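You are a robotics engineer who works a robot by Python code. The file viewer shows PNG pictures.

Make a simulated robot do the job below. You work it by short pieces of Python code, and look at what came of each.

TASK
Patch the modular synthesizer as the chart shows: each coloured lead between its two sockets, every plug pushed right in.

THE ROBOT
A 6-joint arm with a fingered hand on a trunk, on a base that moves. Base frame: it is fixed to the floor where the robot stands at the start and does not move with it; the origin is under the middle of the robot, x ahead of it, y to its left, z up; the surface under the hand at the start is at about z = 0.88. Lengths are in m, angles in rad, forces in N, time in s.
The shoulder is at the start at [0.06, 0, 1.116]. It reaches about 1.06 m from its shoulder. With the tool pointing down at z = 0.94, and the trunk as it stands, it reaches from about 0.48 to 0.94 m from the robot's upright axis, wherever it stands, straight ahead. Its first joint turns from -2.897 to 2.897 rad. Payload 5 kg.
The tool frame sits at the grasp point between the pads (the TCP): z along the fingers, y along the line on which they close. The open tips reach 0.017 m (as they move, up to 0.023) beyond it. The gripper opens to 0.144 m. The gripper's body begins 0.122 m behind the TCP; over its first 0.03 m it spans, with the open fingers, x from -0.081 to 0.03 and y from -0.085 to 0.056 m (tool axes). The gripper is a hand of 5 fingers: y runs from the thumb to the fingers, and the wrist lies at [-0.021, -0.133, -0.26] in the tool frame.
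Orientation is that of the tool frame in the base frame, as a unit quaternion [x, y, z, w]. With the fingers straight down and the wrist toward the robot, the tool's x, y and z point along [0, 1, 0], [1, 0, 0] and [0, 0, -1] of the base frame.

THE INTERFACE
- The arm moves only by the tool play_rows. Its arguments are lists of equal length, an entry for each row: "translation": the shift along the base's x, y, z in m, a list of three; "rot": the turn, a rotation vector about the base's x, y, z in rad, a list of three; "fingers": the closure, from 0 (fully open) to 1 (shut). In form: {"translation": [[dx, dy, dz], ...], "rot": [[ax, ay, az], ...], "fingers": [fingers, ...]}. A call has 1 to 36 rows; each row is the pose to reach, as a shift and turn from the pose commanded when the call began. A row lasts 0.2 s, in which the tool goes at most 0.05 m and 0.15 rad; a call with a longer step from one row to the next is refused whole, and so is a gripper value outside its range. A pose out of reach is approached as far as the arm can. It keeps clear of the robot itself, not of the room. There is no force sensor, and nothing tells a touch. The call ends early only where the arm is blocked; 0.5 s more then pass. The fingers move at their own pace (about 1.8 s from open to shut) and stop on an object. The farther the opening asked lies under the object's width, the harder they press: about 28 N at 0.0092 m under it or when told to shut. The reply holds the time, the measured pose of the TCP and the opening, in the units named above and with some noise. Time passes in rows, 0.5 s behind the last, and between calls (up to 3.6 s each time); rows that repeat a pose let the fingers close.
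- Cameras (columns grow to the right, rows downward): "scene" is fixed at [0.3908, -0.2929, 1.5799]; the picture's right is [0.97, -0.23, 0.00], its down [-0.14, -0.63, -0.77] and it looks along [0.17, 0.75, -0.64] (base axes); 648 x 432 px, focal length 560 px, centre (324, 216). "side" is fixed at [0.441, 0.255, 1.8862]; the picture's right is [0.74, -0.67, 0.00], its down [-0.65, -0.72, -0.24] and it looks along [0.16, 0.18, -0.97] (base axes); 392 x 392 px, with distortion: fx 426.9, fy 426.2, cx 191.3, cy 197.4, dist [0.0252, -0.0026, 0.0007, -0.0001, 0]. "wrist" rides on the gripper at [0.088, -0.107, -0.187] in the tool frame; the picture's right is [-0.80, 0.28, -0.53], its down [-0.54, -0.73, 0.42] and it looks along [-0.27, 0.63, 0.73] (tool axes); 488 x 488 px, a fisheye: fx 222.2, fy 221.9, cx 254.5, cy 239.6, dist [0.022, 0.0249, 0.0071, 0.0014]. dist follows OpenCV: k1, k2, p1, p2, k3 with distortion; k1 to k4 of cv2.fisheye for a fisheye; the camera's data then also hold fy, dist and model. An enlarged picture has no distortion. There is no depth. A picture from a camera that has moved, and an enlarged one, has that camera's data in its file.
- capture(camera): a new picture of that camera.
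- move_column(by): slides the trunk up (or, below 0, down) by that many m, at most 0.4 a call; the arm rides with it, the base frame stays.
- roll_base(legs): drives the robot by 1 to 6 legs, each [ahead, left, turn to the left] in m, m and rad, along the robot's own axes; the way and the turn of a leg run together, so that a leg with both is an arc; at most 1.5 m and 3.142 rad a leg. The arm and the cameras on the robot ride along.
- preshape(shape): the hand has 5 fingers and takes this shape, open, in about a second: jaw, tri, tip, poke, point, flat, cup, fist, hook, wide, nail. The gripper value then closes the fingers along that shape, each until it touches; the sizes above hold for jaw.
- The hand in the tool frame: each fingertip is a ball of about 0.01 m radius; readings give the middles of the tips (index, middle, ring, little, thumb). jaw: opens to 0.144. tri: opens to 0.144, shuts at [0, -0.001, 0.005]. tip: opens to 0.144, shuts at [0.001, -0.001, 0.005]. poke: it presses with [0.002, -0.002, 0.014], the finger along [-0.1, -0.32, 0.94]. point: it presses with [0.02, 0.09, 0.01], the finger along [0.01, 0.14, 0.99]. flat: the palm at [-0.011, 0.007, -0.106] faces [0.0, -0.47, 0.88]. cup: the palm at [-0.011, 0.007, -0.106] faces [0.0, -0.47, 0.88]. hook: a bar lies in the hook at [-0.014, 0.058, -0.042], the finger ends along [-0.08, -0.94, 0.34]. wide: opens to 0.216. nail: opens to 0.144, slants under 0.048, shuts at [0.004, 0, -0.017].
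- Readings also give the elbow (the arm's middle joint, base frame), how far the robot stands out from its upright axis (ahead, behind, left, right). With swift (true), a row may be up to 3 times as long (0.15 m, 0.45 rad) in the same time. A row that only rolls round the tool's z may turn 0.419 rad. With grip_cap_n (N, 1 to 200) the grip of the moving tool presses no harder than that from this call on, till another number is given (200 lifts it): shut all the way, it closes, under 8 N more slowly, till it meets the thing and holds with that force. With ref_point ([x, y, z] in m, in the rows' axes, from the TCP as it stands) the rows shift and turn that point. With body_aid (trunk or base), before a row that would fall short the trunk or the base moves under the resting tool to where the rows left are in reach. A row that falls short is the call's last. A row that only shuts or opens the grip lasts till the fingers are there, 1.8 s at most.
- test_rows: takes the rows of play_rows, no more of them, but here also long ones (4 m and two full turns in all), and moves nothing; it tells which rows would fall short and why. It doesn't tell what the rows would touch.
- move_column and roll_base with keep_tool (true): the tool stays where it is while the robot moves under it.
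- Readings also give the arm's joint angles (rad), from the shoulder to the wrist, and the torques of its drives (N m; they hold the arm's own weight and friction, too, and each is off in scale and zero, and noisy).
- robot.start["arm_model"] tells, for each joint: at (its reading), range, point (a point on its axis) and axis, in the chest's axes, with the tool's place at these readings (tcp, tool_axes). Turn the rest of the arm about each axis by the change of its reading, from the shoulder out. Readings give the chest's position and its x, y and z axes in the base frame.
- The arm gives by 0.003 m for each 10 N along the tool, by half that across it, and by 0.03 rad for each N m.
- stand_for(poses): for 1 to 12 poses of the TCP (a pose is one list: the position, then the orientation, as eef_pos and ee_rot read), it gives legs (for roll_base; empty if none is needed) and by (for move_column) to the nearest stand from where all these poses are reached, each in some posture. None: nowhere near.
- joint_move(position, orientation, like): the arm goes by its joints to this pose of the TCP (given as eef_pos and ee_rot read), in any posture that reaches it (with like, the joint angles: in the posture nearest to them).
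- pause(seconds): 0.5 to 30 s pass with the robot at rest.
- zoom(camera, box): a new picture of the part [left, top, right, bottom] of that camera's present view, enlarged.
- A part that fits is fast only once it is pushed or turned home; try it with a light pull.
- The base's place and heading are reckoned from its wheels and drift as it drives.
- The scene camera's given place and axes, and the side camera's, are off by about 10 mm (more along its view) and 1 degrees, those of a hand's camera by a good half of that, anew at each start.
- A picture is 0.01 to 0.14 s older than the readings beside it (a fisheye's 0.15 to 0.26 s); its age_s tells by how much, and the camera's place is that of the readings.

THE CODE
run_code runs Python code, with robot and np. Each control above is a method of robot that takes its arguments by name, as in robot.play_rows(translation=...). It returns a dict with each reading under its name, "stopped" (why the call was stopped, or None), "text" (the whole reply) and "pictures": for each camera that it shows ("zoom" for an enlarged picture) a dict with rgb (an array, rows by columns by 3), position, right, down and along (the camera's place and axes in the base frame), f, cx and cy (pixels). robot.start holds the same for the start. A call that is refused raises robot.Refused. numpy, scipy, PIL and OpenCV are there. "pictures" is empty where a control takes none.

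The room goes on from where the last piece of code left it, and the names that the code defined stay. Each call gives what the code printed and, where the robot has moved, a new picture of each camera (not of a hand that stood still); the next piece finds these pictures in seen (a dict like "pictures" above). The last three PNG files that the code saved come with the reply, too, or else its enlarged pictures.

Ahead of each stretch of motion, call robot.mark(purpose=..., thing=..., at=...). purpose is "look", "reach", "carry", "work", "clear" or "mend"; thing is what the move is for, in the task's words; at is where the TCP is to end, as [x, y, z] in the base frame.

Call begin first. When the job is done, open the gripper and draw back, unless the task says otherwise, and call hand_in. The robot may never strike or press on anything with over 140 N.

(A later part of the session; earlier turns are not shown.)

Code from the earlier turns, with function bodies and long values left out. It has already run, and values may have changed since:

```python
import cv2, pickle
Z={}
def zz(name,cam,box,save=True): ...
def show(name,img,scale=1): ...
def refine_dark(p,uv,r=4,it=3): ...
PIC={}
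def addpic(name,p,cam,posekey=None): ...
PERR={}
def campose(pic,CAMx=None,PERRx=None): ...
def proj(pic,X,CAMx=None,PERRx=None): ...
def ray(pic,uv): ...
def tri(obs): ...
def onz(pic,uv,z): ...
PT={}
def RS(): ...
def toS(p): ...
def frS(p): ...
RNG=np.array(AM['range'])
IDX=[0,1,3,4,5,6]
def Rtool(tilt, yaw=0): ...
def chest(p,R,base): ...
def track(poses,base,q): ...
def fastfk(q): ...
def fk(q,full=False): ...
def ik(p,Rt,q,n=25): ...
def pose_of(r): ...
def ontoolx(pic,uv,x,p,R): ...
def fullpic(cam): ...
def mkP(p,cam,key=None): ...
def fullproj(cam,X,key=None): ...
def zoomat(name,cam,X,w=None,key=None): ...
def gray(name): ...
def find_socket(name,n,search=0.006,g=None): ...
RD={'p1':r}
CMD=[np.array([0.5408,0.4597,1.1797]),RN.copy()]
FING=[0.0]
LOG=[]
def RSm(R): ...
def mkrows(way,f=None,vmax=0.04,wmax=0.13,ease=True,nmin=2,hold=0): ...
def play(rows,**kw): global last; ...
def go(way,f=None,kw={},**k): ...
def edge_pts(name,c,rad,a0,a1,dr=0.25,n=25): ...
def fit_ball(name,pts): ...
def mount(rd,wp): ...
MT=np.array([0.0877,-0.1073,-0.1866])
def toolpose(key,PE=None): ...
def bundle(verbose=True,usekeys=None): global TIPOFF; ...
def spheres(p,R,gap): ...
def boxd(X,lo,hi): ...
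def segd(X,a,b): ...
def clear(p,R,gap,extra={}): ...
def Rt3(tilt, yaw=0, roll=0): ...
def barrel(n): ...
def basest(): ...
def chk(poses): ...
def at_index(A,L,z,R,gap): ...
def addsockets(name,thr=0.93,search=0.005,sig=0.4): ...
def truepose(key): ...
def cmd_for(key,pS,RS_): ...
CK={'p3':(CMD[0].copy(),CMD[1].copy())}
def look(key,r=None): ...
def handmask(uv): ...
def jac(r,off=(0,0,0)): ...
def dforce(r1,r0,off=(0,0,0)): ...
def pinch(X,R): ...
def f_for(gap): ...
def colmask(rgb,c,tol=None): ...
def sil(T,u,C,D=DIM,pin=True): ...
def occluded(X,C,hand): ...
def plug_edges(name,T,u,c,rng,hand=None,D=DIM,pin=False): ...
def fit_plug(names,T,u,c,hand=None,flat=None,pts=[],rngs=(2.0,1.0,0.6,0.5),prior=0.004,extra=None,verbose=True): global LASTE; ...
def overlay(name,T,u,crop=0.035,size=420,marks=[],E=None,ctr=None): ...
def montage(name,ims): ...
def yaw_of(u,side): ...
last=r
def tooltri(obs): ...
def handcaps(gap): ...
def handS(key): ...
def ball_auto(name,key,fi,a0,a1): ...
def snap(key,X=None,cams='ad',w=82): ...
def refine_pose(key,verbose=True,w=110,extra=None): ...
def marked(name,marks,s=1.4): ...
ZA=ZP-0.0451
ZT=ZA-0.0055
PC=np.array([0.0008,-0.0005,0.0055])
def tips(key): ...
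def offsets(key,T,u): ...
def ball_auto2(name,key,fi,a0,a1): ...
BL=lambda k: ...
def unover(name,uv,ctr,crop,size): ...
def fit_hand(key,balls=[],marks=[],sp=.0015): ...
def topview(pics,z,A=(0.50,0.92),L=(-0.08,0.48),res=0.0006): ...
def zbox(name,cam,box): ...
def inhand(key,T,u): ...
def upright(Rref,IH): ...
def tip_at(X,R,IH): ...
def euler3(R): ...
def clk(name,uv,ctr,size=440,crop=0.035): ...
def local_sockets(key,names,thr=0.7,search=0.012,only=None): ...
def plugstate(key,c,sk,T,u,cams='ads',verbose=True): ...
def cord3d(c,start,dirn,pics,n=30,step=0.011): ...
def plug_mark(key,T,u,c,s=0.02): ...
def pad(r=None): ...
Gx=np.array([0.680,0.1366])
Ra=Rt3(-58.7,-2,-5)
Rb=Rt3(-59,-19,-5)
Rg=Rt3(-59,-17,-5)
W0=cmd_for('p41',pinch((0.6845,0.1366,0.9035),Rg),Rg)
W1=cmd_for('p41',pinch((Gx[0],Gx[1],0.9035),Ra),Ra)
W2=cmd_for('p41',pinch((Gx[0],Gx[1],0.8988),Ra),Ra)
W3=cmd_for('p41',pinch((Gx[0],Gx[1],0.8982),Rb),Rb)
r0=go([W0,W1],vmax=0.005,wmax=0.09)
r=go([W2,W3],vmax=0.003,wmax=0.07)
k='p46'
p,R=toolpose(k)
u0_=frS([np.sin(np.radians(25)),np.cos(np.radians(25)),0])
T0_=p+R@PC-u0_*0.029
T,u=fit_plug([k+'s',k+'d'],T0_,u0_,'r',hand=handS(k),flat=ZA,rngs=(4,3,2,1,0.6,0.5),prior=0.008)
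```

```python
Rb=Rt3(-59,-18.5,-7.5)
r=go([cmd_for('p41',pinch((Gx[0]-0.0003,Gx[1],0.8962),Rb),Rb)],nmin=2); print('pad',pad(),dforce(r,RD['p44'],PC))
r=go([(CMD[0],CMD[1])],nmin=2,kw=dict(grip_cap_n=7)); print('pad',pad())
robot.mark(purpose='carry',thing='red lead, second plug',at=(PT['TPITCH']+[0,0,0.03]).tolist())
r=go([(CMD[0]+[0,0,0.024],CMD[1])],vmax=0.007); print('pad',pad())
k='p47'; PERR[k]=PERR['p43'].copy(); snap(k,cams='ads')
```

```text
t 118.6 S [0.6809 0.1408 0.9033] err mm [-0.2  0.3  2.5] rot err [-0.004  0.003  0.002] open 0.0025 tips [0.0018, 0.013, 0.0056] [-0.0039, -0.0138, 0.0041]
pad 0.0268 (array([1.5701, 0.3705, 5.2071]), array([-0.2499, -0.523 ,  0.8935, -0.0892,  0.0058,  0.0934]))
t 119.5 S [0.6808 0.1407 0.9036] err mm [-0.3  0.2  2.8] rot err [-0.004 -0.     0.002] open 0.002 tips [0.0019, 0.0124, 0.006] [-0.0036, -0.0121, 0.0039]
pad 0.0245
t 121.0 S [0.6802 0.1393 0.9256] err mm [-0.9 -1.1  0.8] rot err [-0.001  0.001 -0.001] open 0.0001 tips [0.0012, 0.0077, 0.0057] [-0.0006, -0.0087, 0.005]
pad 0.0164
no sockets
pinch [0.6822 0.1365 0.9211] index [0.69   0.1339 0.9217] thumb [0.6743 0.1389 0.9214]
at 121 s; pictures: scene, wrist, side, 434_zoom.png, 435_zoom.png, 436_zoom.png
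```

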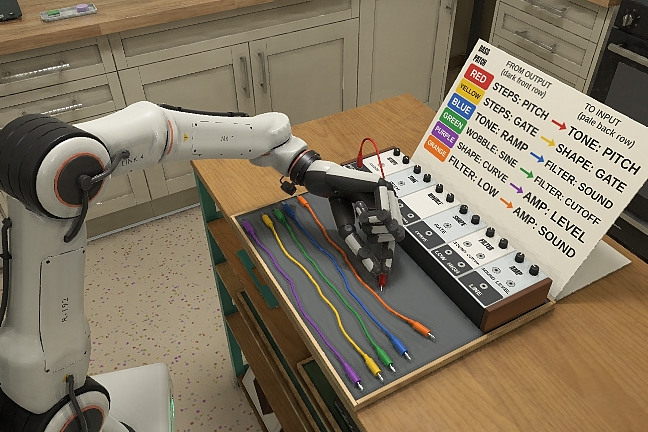

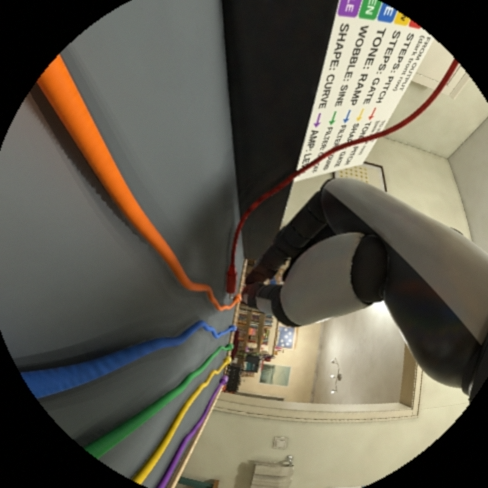

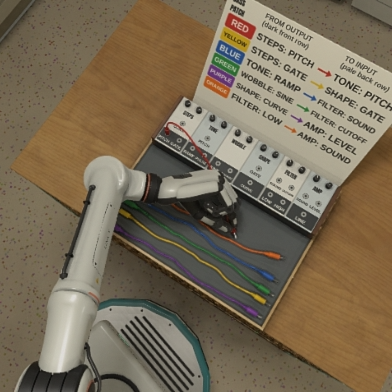

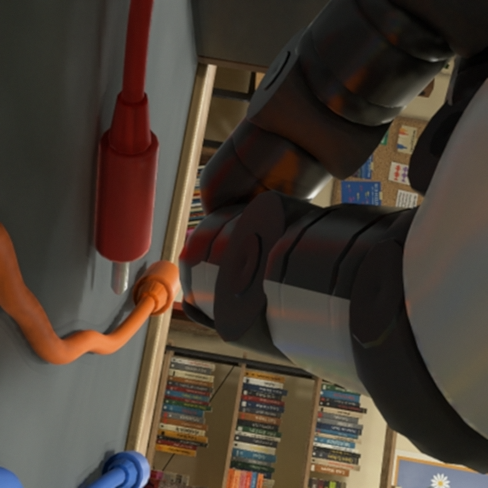

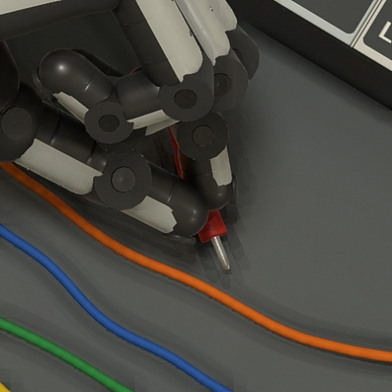

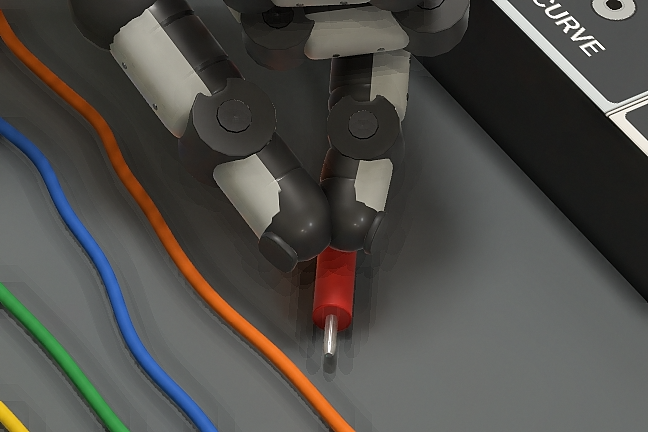

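```python
for kk,r_ in RD.items():
    p_,R_=pose_of(r_); 
    print(kk,r_['clock'],np.round(toS(p_),4),np.round(euler3(np.array([toS(R_[:,i]) for i in range(3)]).T),1),r_['opening'],r_['fingertips'][0],r_['fingertips'][4],[n for n in Z if n.startswith(kk) and len(n)==len(kk)+1 and not n[-1].isdigit()])
```

```text
p1 6.5 [0.6451 0.2978 1.1801] [ -0.1 -15.6   0.1] 0.1399 [0.0006, 0.0753, 0.0065] [-0.0005, -0.0825, 0.0041] ['p1a', 'p1b', 'p1s']
p2 8.9 [0.7107 0.3569 0.9933] [ 39.9 -12.2   0.1] 0.0317 [0.0013, 0.0234, 0.0043] [-0.0002, -0.0259, 0.003] ['p2a', 'p2b', 'p2d', 'p2s']
p0 0.0 [0.545  0.125  1.1791] [  0.  -15.6   0. ] 0.1438 [0.0103, 0.081, 0.0052] [-0.0005, -0.0825, 0.0041] []
p3 10.9 [0.6889 0.3661 0.9377] [ 40.1 -15.1   9. ] 0.0877 [0.0006, 0.0563, 0.0051] [-0.0007, -0.0567, 0.0032] ['p3a', 'p3d', 'p3s', 'p3b', 'p3c']
p4 13.6 [0.6688 0.3706 0.916 ] [ 39.9 -17.2   6.9] 0.0944 [-0.0001, 0.0562, 0.0057] [0.0004, -0.0581, 0.0038] ['p4a', 'p4d', 'p4s', 'p4e']
p5 18.1 [0.7019 0.3582 0.9282] [39.8  1.9  0.1] 0.0195 [0.0006, 0.0183, 0.005] [0.0002, -0.0211, 0.0042] ['p5a', 'p5d']
p6 19.6 [0.6992 0.3592 0.9097] [39.8  3.7  0. ] 0.0144 [0.0016, 0.0166, 0.006] [0.0005, -0.0181, 0.0041] ['p6a', 'p6d']
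p7 21.1 [0.6995 0.3594 0.9094] [40.   4.   0.1] 0.002 [0.0017, 0.0099, 0.0048] [0.0011, -0.0119, 0.0047] ['p7a', 'p7d']
p8 23.2 [0.7004 0.3575 0.9313] [39.9  4.1  0. ] 0.0 [0.0031, 0.0063, 0.0052] [0.0011, -0.0079, 0.0033] ['p8a', 'p8d']
p9 29.3 [0.6915 0.3544 0.98  ] [ 5.2  3.9 -0.1] 0.0215 [0.0034, 0.0191, -0.0171] [0.0025, -0.0218, -0.0178] ['p9a', 'p9d', 'p9s', 'p9t', 'p9w', 'p9u', 'p9x', 'p9y']
p10 34.2 [0.701  0.3603 0.9256] [23.8  8.8  3.2] 0.0178 [0.0009, 0.0175, 0.0045] [0.0005, -0.0194, 0.0037] []
p11 35.6 [0.7019 0.3603 0.9183] [22.6  9.1  0.1] 0.0178 [0.0009, 0.0175, 0.0045] [0.0005, -0.0194, 0.0037] ['p11a', 'p11s', 'p11t', 'p11d']
p12 37.8 [0.6991 0.3607 0.9225] [38.1 -7.8  2.6] 0.0146 [0.0005, 0.0181, 0.0055] [0.0005, -0.0194, 0.0037] []
p13 39.1 [0.7026 0.3609 0.9094] [38.3 -8.4  2.9] 0.0149 [0.0015, 0.0155, 0.0062] [0.0005, -0.0194, 0.0037] ['p13a', 'p13d']
p14 40.4 [0.7025 0.3605 0.9091] [38.2 -8.4  2.8] 0.0025 [0.0022, 0.0105, 0.0061] [-0.0001, -0.0126, 0.0041] ['p14a', 'p14d']
p15 41.9 [0.6943 0.3613 0.9114] [ 38.2 -13.3   3.2] 0.0017 [0.0014, 0.0091, 0.0045] [0.0001, -0.0105, 0.0028] ['p15a', 'p15d']
p16 43.9 [0.6981 0.3587 0.9158] [44.9  1.9  3. ] 0.0152 [0.0012, 0.0179, 0.0042] [0.0008, -0.0182, 0.0034] ['p16a', 'p16d']
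p17 45.2 [0.6977 0.3589 0.9082] [43.9  2.2  2.3] 0.0129 [0.0013, 0.016, 0.0062] [0.0008, -0.0188, 0.0047] []
p18 46.1 [0.6985 0.3583 0.9091] [43.6  2.1  2.1] 0.0001 [0.0018, 0.0115, 0.0078] [0.0016, -0.0121, 0.0039] ['p18a', 'p18d']
p19 47.7 [0.6976 0.3597 0.9209] [43.4  2.7  2.6] 0.0001 [0.0022, 0.0067, 0.006] [0.0006, -0.0118, 0.0044] ['p19a', 'p19d']
p20 51.5 [0.6989 0.3692 0.9213] [-59.1  10.    0.4] 0.0177 [0.0008, 0.0164, 0.005] [-0.0003, -0.0192, 0.0037] ['p20a', 'p20d', 'p20s', 'p20b', 'p20c']
p21 53.2 [0.6989 0.3689 0.9054] [-59.3  11.   -0.6] 0.0192 [0.0009, 0.0159, 0.0052] [0.0005, -0.0168, 0.0027] ['p21a', 'p21d', 'p21s']
p22 53.8 [0.699  0.3694 0.9056] [-59.3  11.1  -0.7] 0.0132 [0.0019, 0.0154, 0.0056] [-0.0007, -0.0137, 0.0035] ['p22a', 'p22d', 'p22s']
p23 55.5 [0.699  0.3705 0.9193] [-58.9  11.   -0.2] 0.0 [0.0018, 0.0105, 0.0059] [0.0011, -0.0094, 0.0051] ['p23a', 'p23d', 'p23s']
p24 59.3 [0.7027 0.3702 0.9056] [-58.9   8.5  -2.1] 0.0023 [0.0016, 0.012, 0.0055] [-0.0013, -0.0121, 0.0046] ['p24a', 'p24d', 'p24s']
p25 60.6 [0.7022 0.3708 0.9189] [-58.8   8.4  -1.9] 0.0023 [0.0032, 0.0079, 0.0049] [0.0003, -0.0099, 0.0028] ['p25a', 'p25d', 'p25s', 'p25e', 'p25t']
p26 64.6 [0.7016 0.3742 0.9035] [-61.    7.2  -4.8] 0.0032 [0.0018, 0.0106, 0.0061] [-0.0016, -0.0152, 0.0041] ['p26a', 'p26d', 'p26s']
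p27 66.3 [0.6885 0.4255 0.9087] [-60.9   3.6  -4.8] 0.0036 [0.0018, 0.0106, 0.0061] [-0.0005, -0.0159, 0.0039] ['p27a', 'p27d', 'p27s']
p28 71.7 [0.6895 0.4173 0.9341] [35.2  0.4 -0.1] 0.0194 [0.0014, 0.0196, 0.0061] [0.0006, -0.0214, 0.0041] ['p28a', 'p28d', 'p28s']
p29 74.1 [0.6869 0.4159 0.9069] [38.  -0.3  1.6] 0.0012 [0.0015, 0.0106, 0.0072] [0.0008, -0.0161, 0.0047] ['p29a', 'p29d', 'p29s']
p30 78.1 [0.7925 0.3806 0.985 ] [-41.9   4.6  -3.8] 0.0022 [0.0012, 0.0109, 0.0061] [0.0027, -0.0146, 0.0048] ['p30a', 'p30d', 'p30s']
p31 79.8 [0.7894 0.3835 0.9772] [-51.5   5.6  -3.6] 0.004 [0.0018, 0.0111, 0.0059] [0.0027, -0.0146, 0.0048] ['p31a', 'p31d', 'p31s']
p32 81.4 [0.7889 0.3833 0.9699] [-51.5   5.4  -3.7] 0.002 [0.0006, 0.0116, 0.0071] [0.0017, -0.0151, 0.0048] ['p32a', 'p32d', 'p32s']
p33 82.6 [0.7887 0.3835 0.9632] [-51.6   5.5  -3.7] 0.0013 [0.0021, 0.0098, 0.006] [0.0001, -0.0126, 0.0044] ['p33a', 'p33d', 'p33s']
p34 86.8 [0.7891 0.3784 0.964 ] [-51.4   5.3  -4. ] 0.0082 [0.0033, 0.0118, 0.0063] [-0.0007, -0.0136, 0.0034] ['p34a', 'p34d', 'p34s']
p35 90.4 [0.783  0.4141 0.9953] [-51.4   5.   -3.7] 0.0162 [0.0012, 0.0203, 0.0064] [0.0004, -0.0204, 0.0046] ['p35a', 'p35d', 'p35s', 'p35c']
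p36 94.3 [0.7136 0.089  0.9234] [-56.8  14.7  -3.7] 0.0081 [0.0016, 0.0145, 0.0056] [0.0003, -0.0162, 0.0035] ['p36a', 'p36d', 'p36s', 'p36m']
p37 96.8 [0.6932 0.1156 0.9082] [-58.1   8.   -4.2] 0.0198 [0.0014, 0.0186, 0.0061] [-0.0009, -0.0243, 0.0052] ['p37a', 'p37d', 'p37s']
p38 98.6 [0.6938 0.1394 0.9082] [-59.    2.   -4.5] 0.02 [0.0007, 0.0199, 0.0058] [-0.0004, -0.0208, 0.0039] ['p38a', 'p38d', 'p38s', 'p38m']
p39 100.6 [0.7024 0.1431 0.9057] [-59.6  -5.2  -4.6] 0.0122 [0.0013, 0.0167, 0.0064] [-0.001, -0.019, 0.0033] ['p39a', 'p39d', 'p39s', 'p39m']
p40 102.7 [0.701  0.1422 0.9057] [-59.6  -5.2  -4.6] 0.0022 [0.0018, 0.0108, 0.0064] [-0.0021, -0.0147, 0.0041] ['p40a', 'p40d', 'p40s']
p41 104.2 [0.6981 0.1415 0.9268] [-59.5  -5.   -4.6] 0.0 [0.003, 0.0063, 0.0048] [0.0007, -0.0107, 0.0041] ['p41a', 'p41d', 'p41s']
p42 107.9 [0.6787 0.1509 0.9092] [-58.6 -23.1  -5.7] 0.0151 [0.0012, 0.0191, 0.0061] [-0.0004, -0.0186, 0.0042] ['p42a', 'p42d', 'p42s']
p43 110.3 [0.6856 0.1417 0.908 ] [-58.3 -20.   -6. ] 0.0164 [0.0018, 0.0173, 0.0057] [-0.0004, -0.0186, 0.0042] ['p43a', 'p43d', 'p43s', 'p43m']
p44 113.0 [0.6861 0.1393 0.9102] [-59.2 -17.3  -5.4] 0.0028 [0.0029, 0.0122, 0.006] [-0.0008, -0.0122, 0.0043] ['p44a', 'p44d', 'p44s']
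p45 114.1 [0.6875 0.1396 0.9067] [-59.3 -17.2  -5.6] 0.0027 [0.0016, 0.0126, 0.0058] [-0.0016, -0.0128, 0.0042] ['p45a', 'p45d', 'p45s']
p46 117.7 [0.6811 0.1405 0.9051] [-59.1 -19.   -5.5] 0.0027 [0.0018, 0.013, 0.0056] [-0.0039, -0.0122, 0.0045] ['p46a', 'p46d', 'p46s']
p47 121.0 [0.6802 0.1393 0.9256] [-59.1 -18.7  -7.7] 0.0001 [0.0012, 0.0077, 0.0057] [-0.0006, -0.0087, 0.005] ['p47a', 'p47d', 'p47s']
at 121 s; pictures: none, as the robot has not moved
```

```python
def big(n,h=520):
    im=Z[n]['rgb']; return cv2.resize(np.ascontiguousarray(im),(int(im.shape[1]*h/im.shape[0]),h),interpolation=cv2.INTER_CUBIC)
show('m1',np.hstack([big('p9a'),big('p9w'),big('p9x')])); show('m2',np.hstack([big('p9s'),big('p9t')])); show('m3',np.hstack([big('p9d'),big('p9u'),big('p9y')]))
print(RD['p9']['fingertips'])
```

```text
[[0.0034, 0.0191, -0.0171], [-0.0121, -0.0065, -0.0686], [-0.0364, -0.0096, -0.0802], [-0.0509, -0.0104, -0.0891], [0.0025, -0.0218, -0.0178]]
at 121 s; pictures: m1.png, m2.png, m3.png
```

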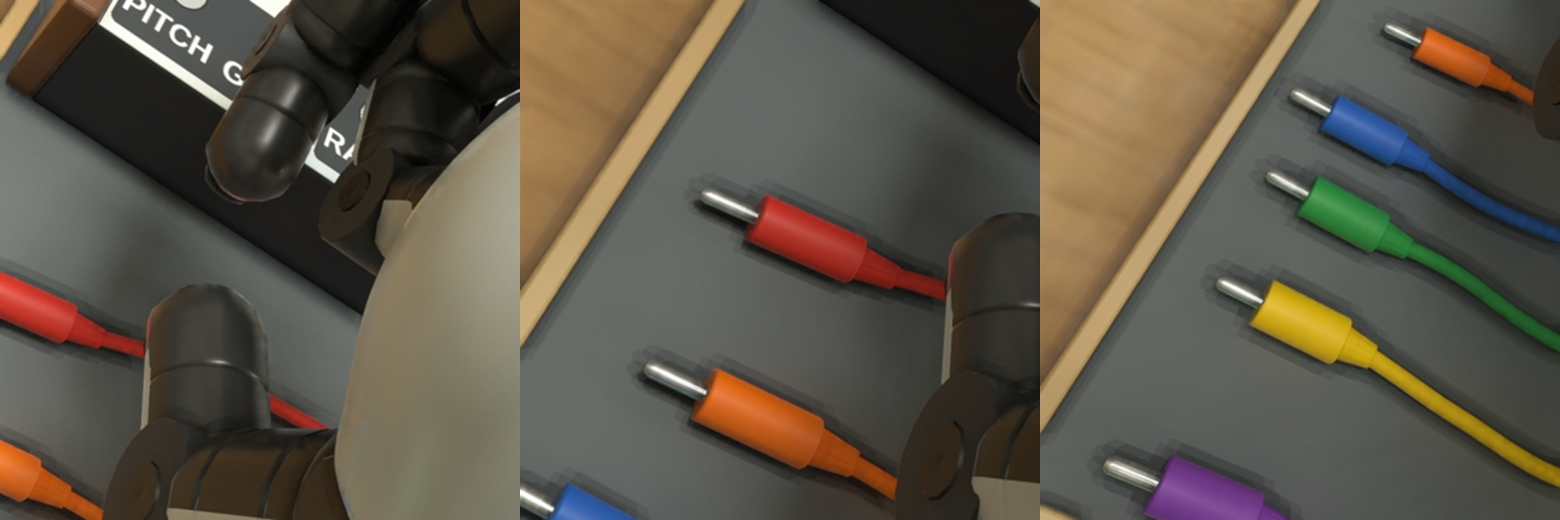

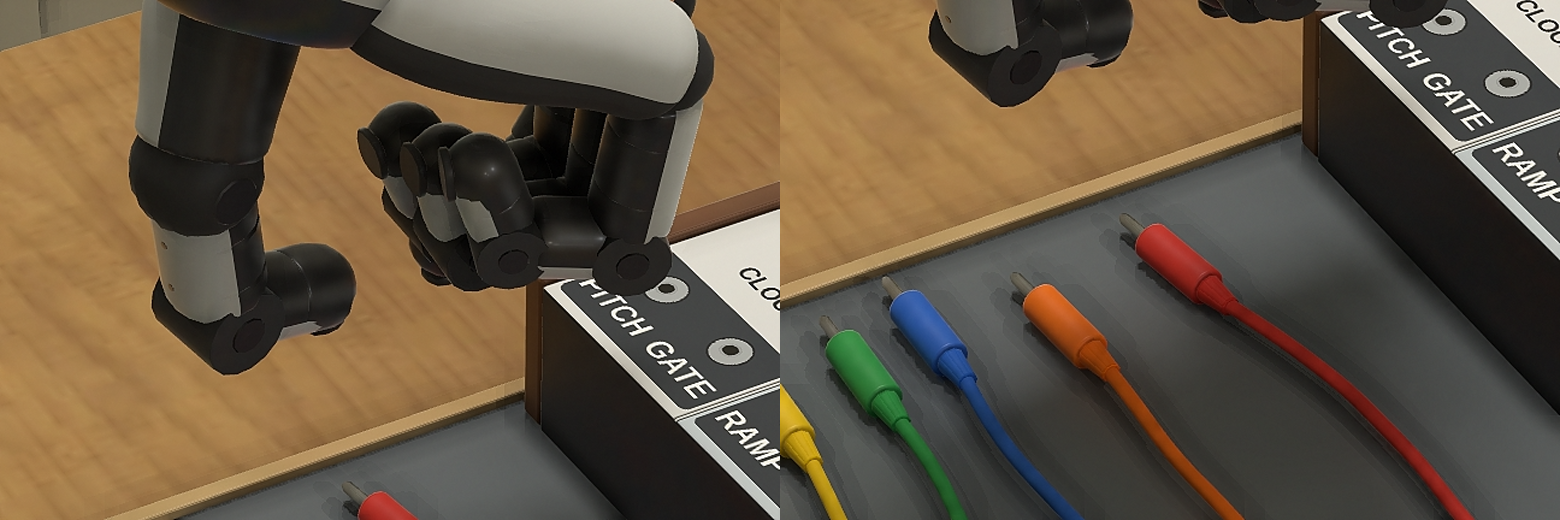

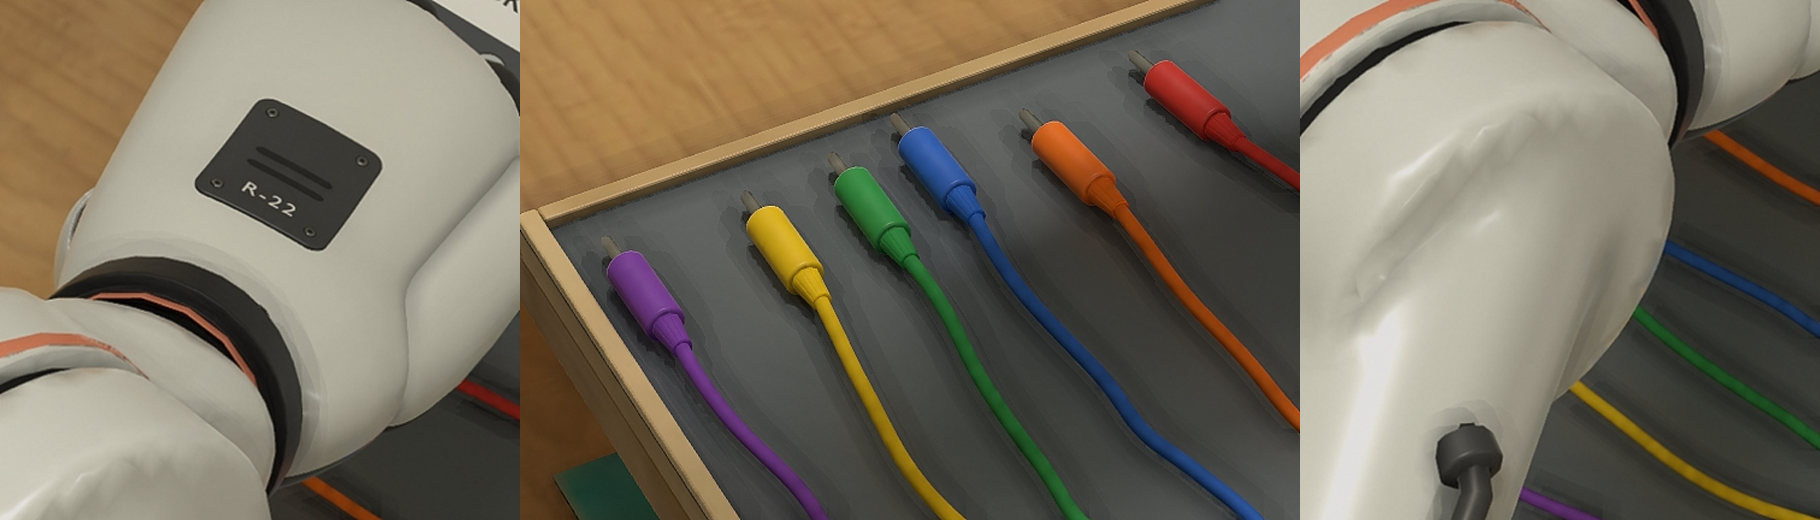

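```python
k='p47'
T0_=tri([(k+'s',np.array([329,360.])),(k+'d',np.array([227,269.]))]); u0_=frS([np.sin(np.radians(28)),np.cos(np.radians(28)),0])
T,u=fit_plug([k+'s',k+'d'],T0_,u0_,'r',hand=handS(k),flat=ZA,rngs=(3,2,1,0.6,0.5),prior=0.008); print(yaw_of(u,'R'))
zbox('zs','scene',[300,120,480,310]); zbox('zd','side',[160,110,270,245])
p_=robot.zoom(camera='wrist',box=[200,30,480,320])['pictures']['zoom']; Z['zw']=p_; PIC['zw']=mkP(p_,'wrist',k)
```

```text
fit {'p47s': 46, 'p47d': 26} med 0.08 mm; tip [0.6693 0.1116 0.8963] u [ 0.5943  0.8042 -0.0086] sd mm [0.04 0.07 0.17 0.1  0.26]
-36.46747310030752
at 121 s; pictures: 438_zoom.png, 439_zoom.png, 440_zoom.png
```

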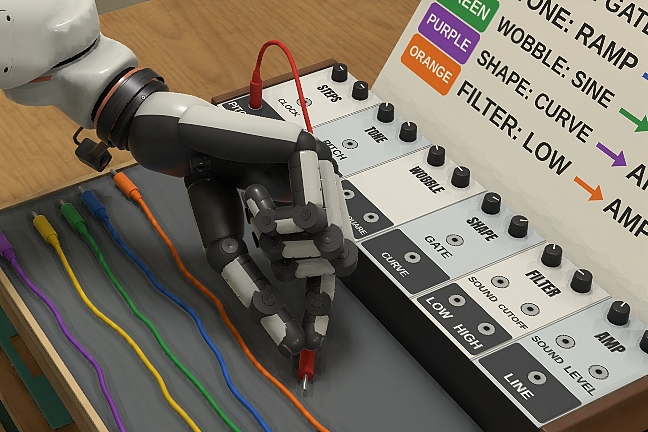

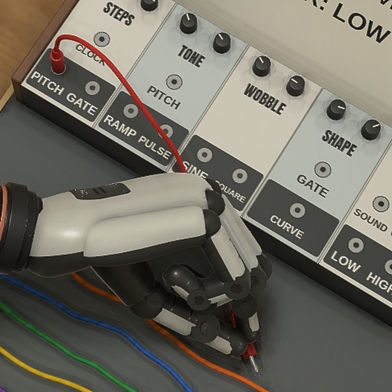

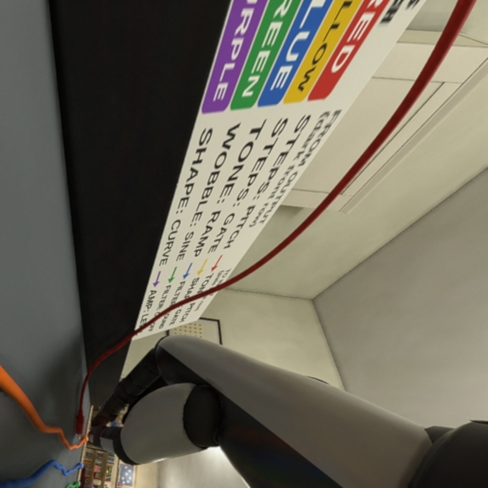

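```python
# trace from the wrist picture, intersect with side and scene rays by hand-picked curves
wpts=np.array([(81,405),(83,388),(90,372),(105,357),(125,341),(150,323),(200,298),(250,270),(300,229),(350,180),(400,122),(440,60),(465,5)],float)
def curve3(nm1,pts1,nm2,pts2):
    from scipy.interpolate import interp1d
    t=np.linspace(0,len(pts2)-1,200); P2=interp1d(np.arange(len(pts2)),pts2,axis=0)(t); out=[]
    for uv in pts1:
        t1,d1=ray(nm1,uv); best=None
        for q in P2:
            t2,d2=ray(nm2,q); n=np.cross(d1,d2); e=abs((t2-t1)@n)/np.linalg.norm(n)
            if best is None or e<best[0]: best=(e,q)
        out.append((toS(tri([(nm1,uv),(nm2,best[1])])),best[0]))
    return out
sp=np.array([(57,50),(59,40),(70,37),(90,48),(110,70),(130,97),(150,120),(170,145),(183,170)],float)
for X,e in curve3('zw',wpts,'zd',sp): print(np.round(X,4),round(e*1000,1))
P=cord3d('r',T+u*0.049,u,['zw'],n=3)
# assume the cord leaves the plug in its vertical plane: intersect wrist rays with that plane
nrm=np.cross(u,[0,0,1]); 
for uv in wpts[:8]:
    t1,d1=ray('zw',uv); X=t1+d1*((T-t1)@nrm)/(d1@nrm); print('plane',toS(X),round((X-T)@u,3))
```

```text
[0.7279 0.2356 0.9209] 91.1
[0.7365 0.2344 0.9173] 78.1
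[0.7449 0.234  0.9179] 63.1
[0.7523 0.2346 0.9258] 45.3
[0.7587 0.2372 0.938 ] 25.0
[0.7638 0.2421 0.9529] 2.7
[0.7705 0.265  0.9825] 0.0
[0.7735 0.2868 1.0023] 0.1
[0.7781 0.3071 1.0131] 0.2
[0.7835 0.3238 1.0194] 0.0
[0.7875 0.3383 1.0213] 0.2
[0.7898 0.3495 1.0183] 0.2
[0.7913 0.3571 1.0134] 0.3
plane [0.7042 0.1588 0.8979] 0.059
plane [0.7183 0.178  0.8988] 0.083
plane [0.7308 0.1948 0.9048] 0.103
plane [0.742  0.21   0.9182] 0.122
plane [0.753  0.2249 0.9345] 0.141
plane [0.7641 0.2399 0.9528] 0.159
plane [0.7781 0.2589 0.986 ] 0.182
plane [0.7908 0.2761 1.0127] 0.204
at 121 s; pictures: none, as the robot has not moved
```

```python
def crop(n,key,crop=0.025,size=400):
    p,R=toolpose(key); return overlay(n,None,None,crop=crop,size=size,ctr=p+R@PC)
for c in 'sda':
    ims=[]
    for key in ['p24','p26','p27','p40','p46']:
        im=crop(key+c,key,size=330); cv2.putText(im,key,(5,20),0,0.7,(255,255,255),2); ims.append(np.clip(255*(im/255.)**0.7,0,255))
    show('m'+c,np.hstack(ims))
```

```text
at 121 s; pictures: ms.png, md.png, ma.png
```

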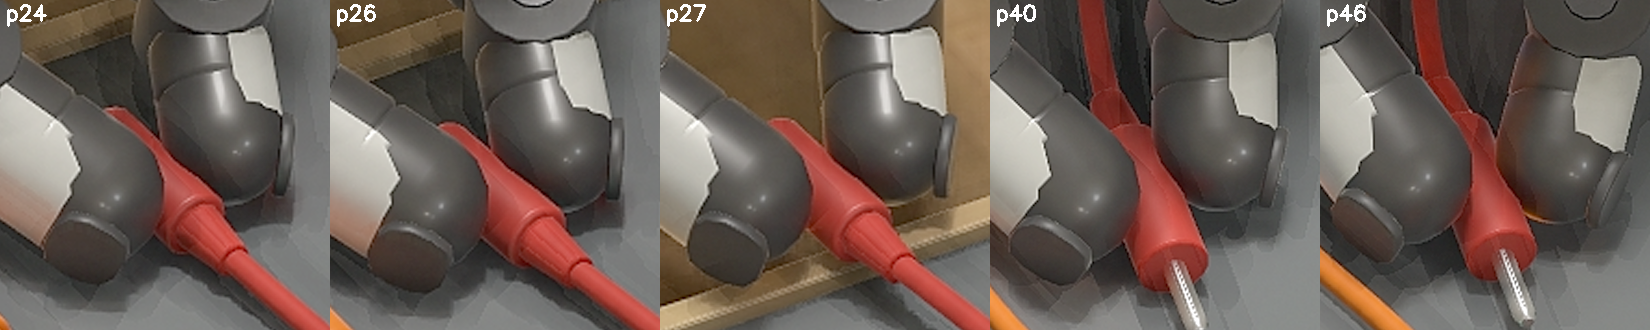

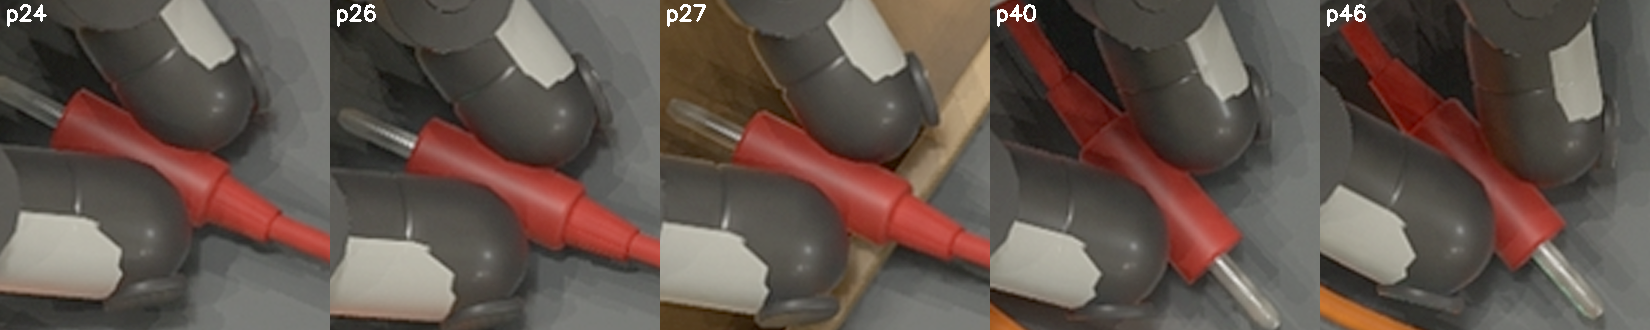

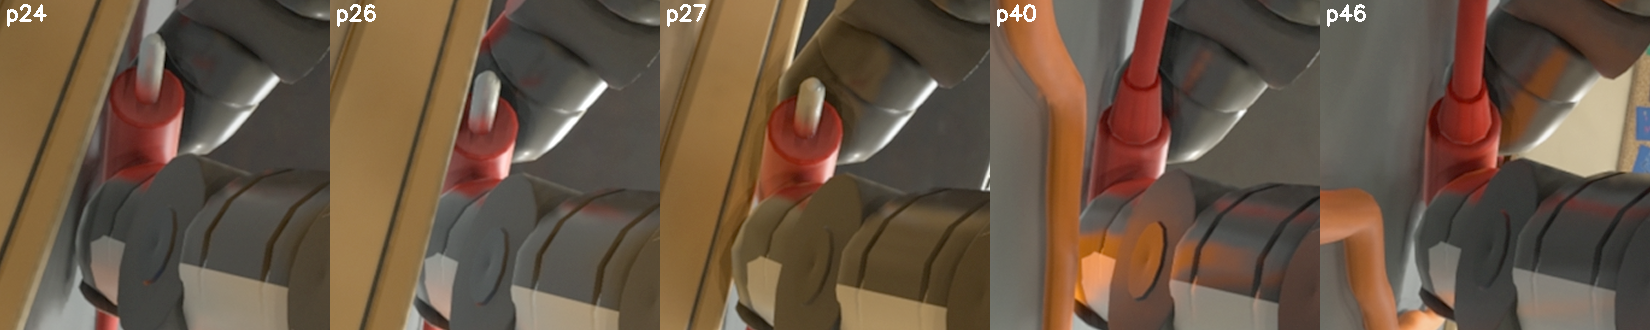

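```python
print([(l[0],l[5]) for l in LOG if 24<l[0]<31], CK['p9'])
PCN=np.array([0.003,-0.0013,-0.0175])
G=toS(T+u*0.027); print(G)
Rn=Rt3(0,-36.5,0)
poses=[(np.array([0.680,0.135,0.95]),Rt3(-40,-24,-4)),(np.array([0.684,0.133,0.975]),Rt3(-10,-34,0)),(np.array([G[0],G[1],0.93])-Rn@PCN,Rn),(np.array([G[0],G[1],0.902])-Rn@PCN,Rn),(np.array([0.655,0.16,0.91])-Rn@PCN,Rt3(0,-42,0))]
chk(poses)
for p_,R_ in poses: print(clear(p_,R_,0.02))
print(clear(*poses[1],0.144))
print(np.round(np.array(last['joint angles'])[IDX],2),np.round(RNG,2))
```

```text
[(25.7, 0.0588), (29.3, 0.0215)] (array([0.5707, 0.5288, 0.9792]), array([[-0.3338,  0.9422, -0.0278],
       [ 0.9383,  0.335 ,  0.0857],
       [ 0.0901,  0.0026, -0.9959]]))
[0.6853 0.1333 0.8961]
[0.68  0.135 0.95 ] [-0.65  0.11  1.76 -1.47  1.57  0.41] err 0.0 sv 0.121
[0.684 0.133 0.975] [-0.44 -0.04  1.74 -0.98  1.32  0.51] err 0.0 sv 0.115
[0.685 0.13  0.913] [-0.36 -0.1   1.95 -0.82  1.    0.73] err 0.0001 sv 0.103
[0.685 0.13  0.885] [-0.36 -0.08  2.   -0.84  0.93  0.8 ] err 0.0 sv 0.098
[0.654 0.157 0.893] [-0.46 -0.14  2.04 -0.94  1.08  0.94] err 0.0 sv 0.099
{'synth': (np.float64(35.3), 'i2'), 'tray': (np.float64(57.8), 'i20'), 'knob': (np.float64(127.1), 'i2'), 'PITCHo': (np.float64(123.4), 'cam0')}
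{'synth': (np.float64(51.1), 'i1'), 'tray': (np.float64(83.7), 'i20'), 'knob': (np.float64(143.4), 'i2'), 'PITCHo': (np.float64(202.7), 'cam0')}
{'synth': (np.float64(27.3), 'i2'), 'tray': (np.float64(21.7), 'i20'), 'knob': (np.float64(131.1), 'i2'), 'PITCHo': (np.float64(192.1), 'cam0')}
{'synth': (np.float64(23.4), 'i2'), 'tray': (np.float64(-6.3), 'i20'), 'knob': (np.float64(130.7), 'i2'), 'PITCHo': (np.float64(177.5), 'cam0')}
{'synth': (np.float64(56.0), 'i2'), 'tray': (np.float64(1.7), 'i20'), 'knob': (np.float64(162.6), 'i2'), 'PITCHo': (np.float64(179.8), 'cam0')}
{'synth': (np.float64(22.8), 'i10'), 'tray': (np.float64(83.7), 'i20'), 'knob': (np.float64(104.1), 'i1'), 'PITCHo': (np.float64(202.7), 'cam0')}
[-0.75  0.25  1.83 -1.79  1.74  0.41] [[-2.86  2.86]
 [-1.47  2.06]
 [ 0.    0.  ]
 [ 0.03  2.57]
 [-2.86  2.86]
 [-2.86  2.86]
 [-3.    3.  ]]
at 121 s; pictures: none, as the robot has not moved
```

```python
robot.mark(purpose='mend',thing='red lead, second plug',at=frS([G[0],G[1],0.885]).tolist())
def B(pS,R): return (frS(pS),RSm(R))
r=go([B([0.680,0.135,0.95],Rt3(-42,-24,-4)),B([0.684,0.132,0.962],Rt3(-3,-36,0))],f=0.4,vmax=0.04,wmax=0.13)
r=robot.preshape(shape='nail'); last=r; FING[0]=0.0
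Rn=Rt3(0,-36.5,0)
r=go([B(np.array([G[0]-0.001,G[1]-0.001,0.921])-Rn@PCN,Rn)],f=f_for(0.022),vmax=0.012,nmin=8)
k='p48'; look(k); refine_pose(k); p,R=toolpose(k); print([toS(x) for x in tips(k)],r['fingertips'])
X=p+R@PCN
zoomat(k+'a','wrist',X,w=120,key=k); zoomat(k+'s','scene',X,w=110); zoomat(k+'d','side',X,w=66)
```

```text
t 123.7 S [0.6831 0.1306 0.963 ] err mm [-0.9 -1.4  1. ] rot err [-0.002  0.005  0.   ] open 0.0848 tips [-0.0006, 0.0532, 0.0055] [0.0004, -0.054, 0.0035]
t 126.8 S [0.6826 0.1275 0.9037] err mm [-1.  -1.6  0.2] rot err [-0.006  0.004 -0.001] open 0.0275 tips [0.0026, 0.0232, -0.0148] [0.0029, -0.025, -0.0178]
p48 9 sockets; perr [ 0.6  2.9 -0.9 -1.9 -2.7 -1.5] rms px 0.08
[array([0.7047, 0.1168, 0.9165]), array([0.6661, 0.1457, 0.9194])] [[0.0026, 0.0232, -0.0148], [-0.0122, -0.0056, -0.0673], [-0.0349, -0.0103, -0.0779], [-0.052, -0.0121, -0.0874], [0.0029, -0.025, -0.0178]]
at 127 s; pictures: scene, wrist, side, 448_zoom.png, 449_zoom.png, 450_zoom.png
```

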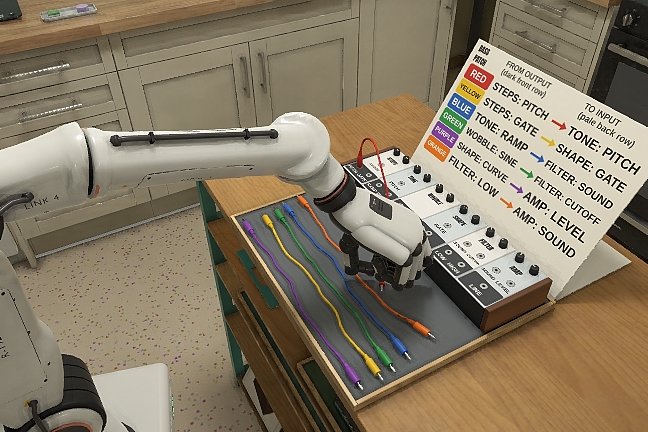

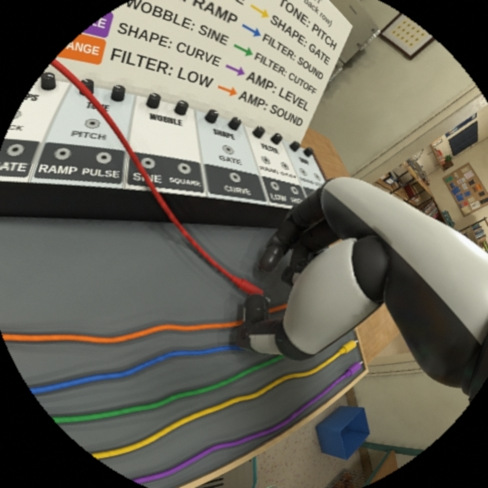

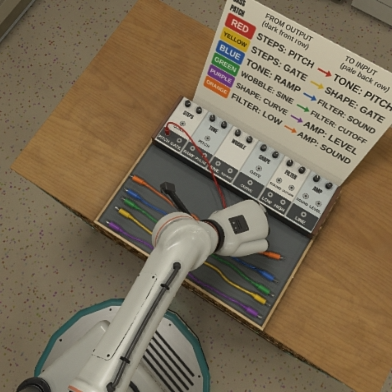

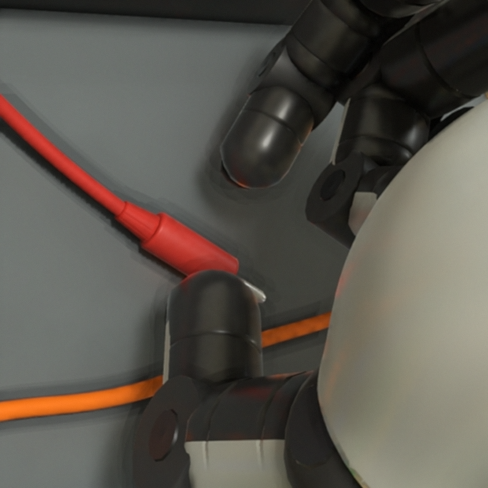

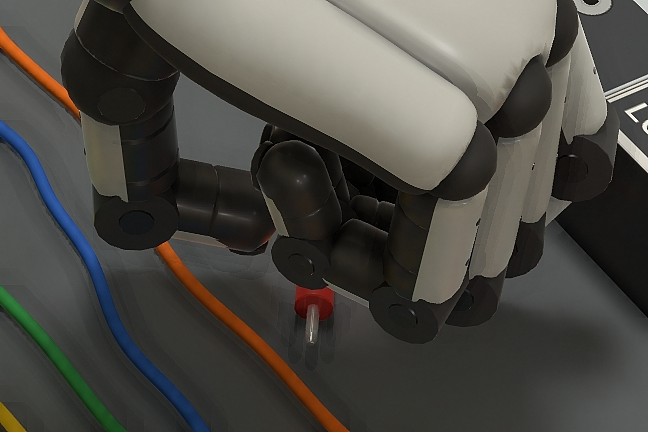

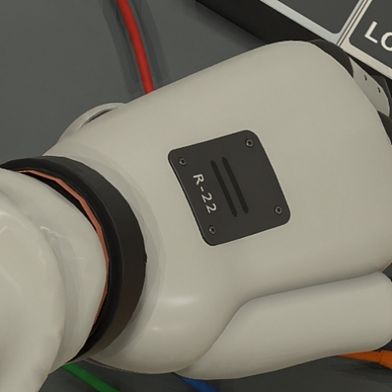

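```python
r0=last
W=cmd_for(k,np.array([G[0],G[1],ZT+0.0115])-Rn@PCN,Rn)
r=go([W],f=f_for(0.0185),vmax=0.006)
print(dforce(r,r0,PCN))
k='p49'; look(k); refine_pose(k); p,R=toolpose(k); print([toS(x) for x in tips(k)],r['fingertips'])
X=p+R@PCN
zoomat(k+'a','wrist',X,w=100,key=k); zoomat(k+'s','scene',X,w=90)
```

```text
t 128.4 S [0.682  0.1281 0.8862] err mm [-1.6 -2.6  0.7] rot err [-0.003  0.001 -0.001] open 0.0168 tips [0.0038, 0.0188, -0.016] [0.0027, -0.0205, -0.0182]
(array([0.5906, 0.9356, 2.1495]), array([ 0.6525,  0.2675, -0.4664,  0.1866, -0.0364, -0.1449]))
p49 7 sockets; perr [ 0.4  1.7 -0.7 -0.9 -2.4  0.9] rms px 0.13
[array([0.7021, 0.1226, 0.9009]), array([0.6698, 0.1451, 0.9031])] [[0.0038, 0.0188, -0.016], [-0.0116, -0.0055, -0.0675], [-0.035, -0.0098, -0.0788], [-0.0514, -0.0125, -0.0874], [0.0027, -0.0205, -0.0182]]
at 129 s; pictures: scene, wrist, side, 456_zoom.png, 457_zoom.png, 458_zoom.png
```

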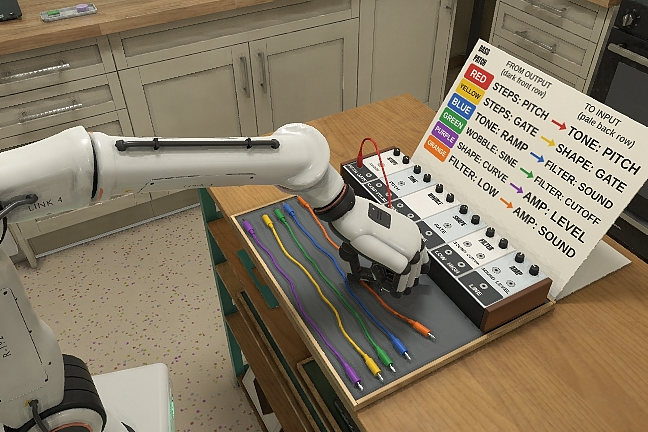

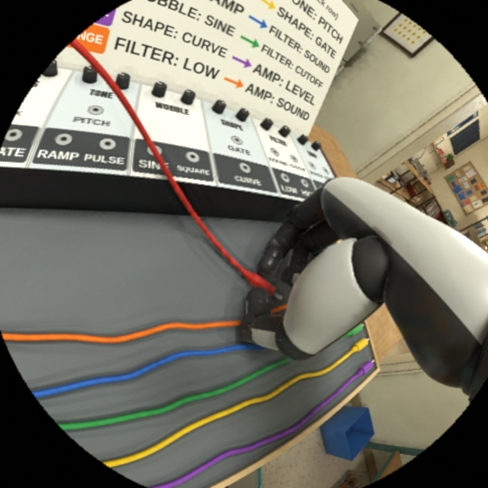

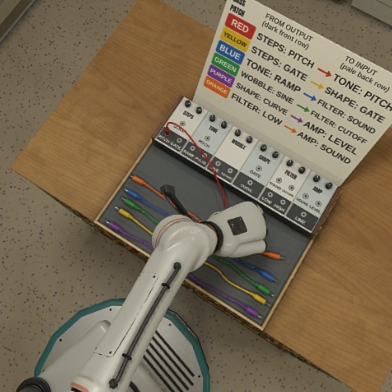

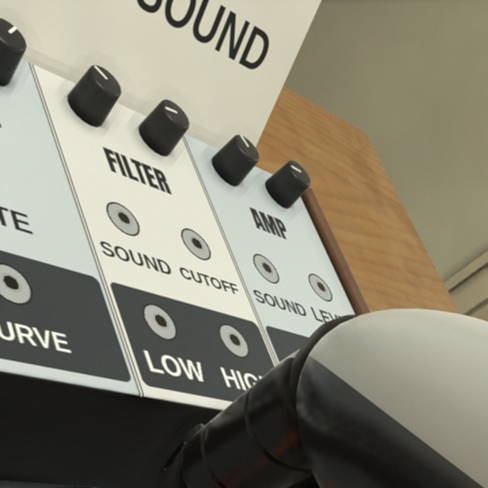

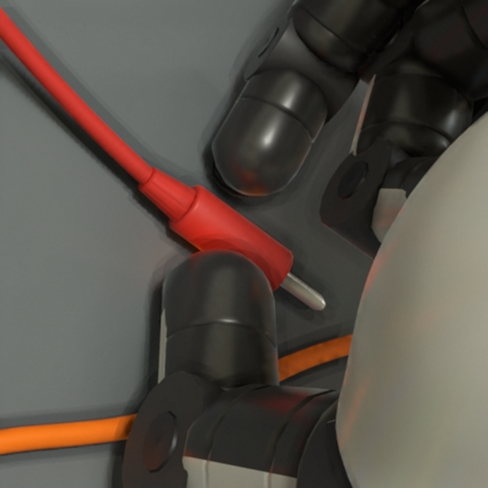

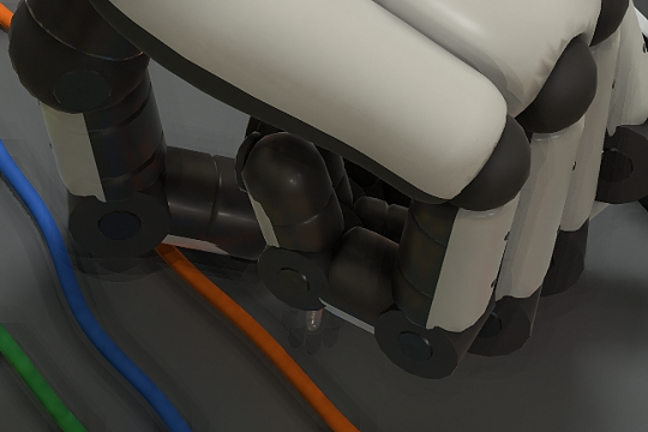

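```python
r1=last
r=go([(CMD[0]+[0,0,-0.001],CMD[1])],f=1.0,nmin=4,kw=dict(grip_cap_n=5)); print('pad',pad(),dforce(r,r0,PCN))
k='p50'; look(k); zoomat(k+'a','wrist',X,w=70,key=k)
r=go([(CMD[0]+[0,0,0.015],CMD[1])],vmax=0.008,nmin=2); print('pad',pad())
k='p51'; look(k); refine_pose(k); p,R=toolpose(k); print([toS(x) for x in tips(k)],r['fingertips'])
X=p+R@PCN
zoomat(k+'a','wrist',X,w=70,key=k); zoomat(k+'s','scene',X,w=70)
montage('m',[big('p50a',440),big('p51a',440),big('p51s',440)])
```

```text
t 130.5 S [0.6824 0.1296 0.8854] err mm [-1.2 -1.1  0.9] rot err [-0.003  0.001 -0.001] open 0.0056 tips [0.0041, 0.0115, -0.0158] [0.003, -0.0149, -0.0169]
pad 0.0264 (array([0.8702, 0.5328, 2.3427]), array([ 0.3167,  0.0186, -0.1198,  0.0982, -0.069 , -0.1396]))
t 131.6 S [0.6835 0.1278 0.8998] err mm [-0.2 -2.9  0.3] rot err [-0.003  0.001 -0.001] open 0.0052 tips [0.0041, 0.0115, -0.0158] [0.0033, -0.0146, -0.0176]
pad 0.0261
p51 8 sockets; perr [ 0.5  3.1 -0.9 -0.3 -3.7 -0.8] rms px 0.11
[array([0.6965, 0.127 , 0.9127]), array([0.6751, 0.1419, 0.9144])] [[0.0041, 0.0115, -0.0158], [-0.0124, -0.0037, -0.0808], [-0.0362, -0.0073, -0.0899], [-0.0516, -0.0082, -0.0981], [0.0033, -0.0146, -0.0176]]
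at 132 s; pictures: scene, wrist, side, m.png
```

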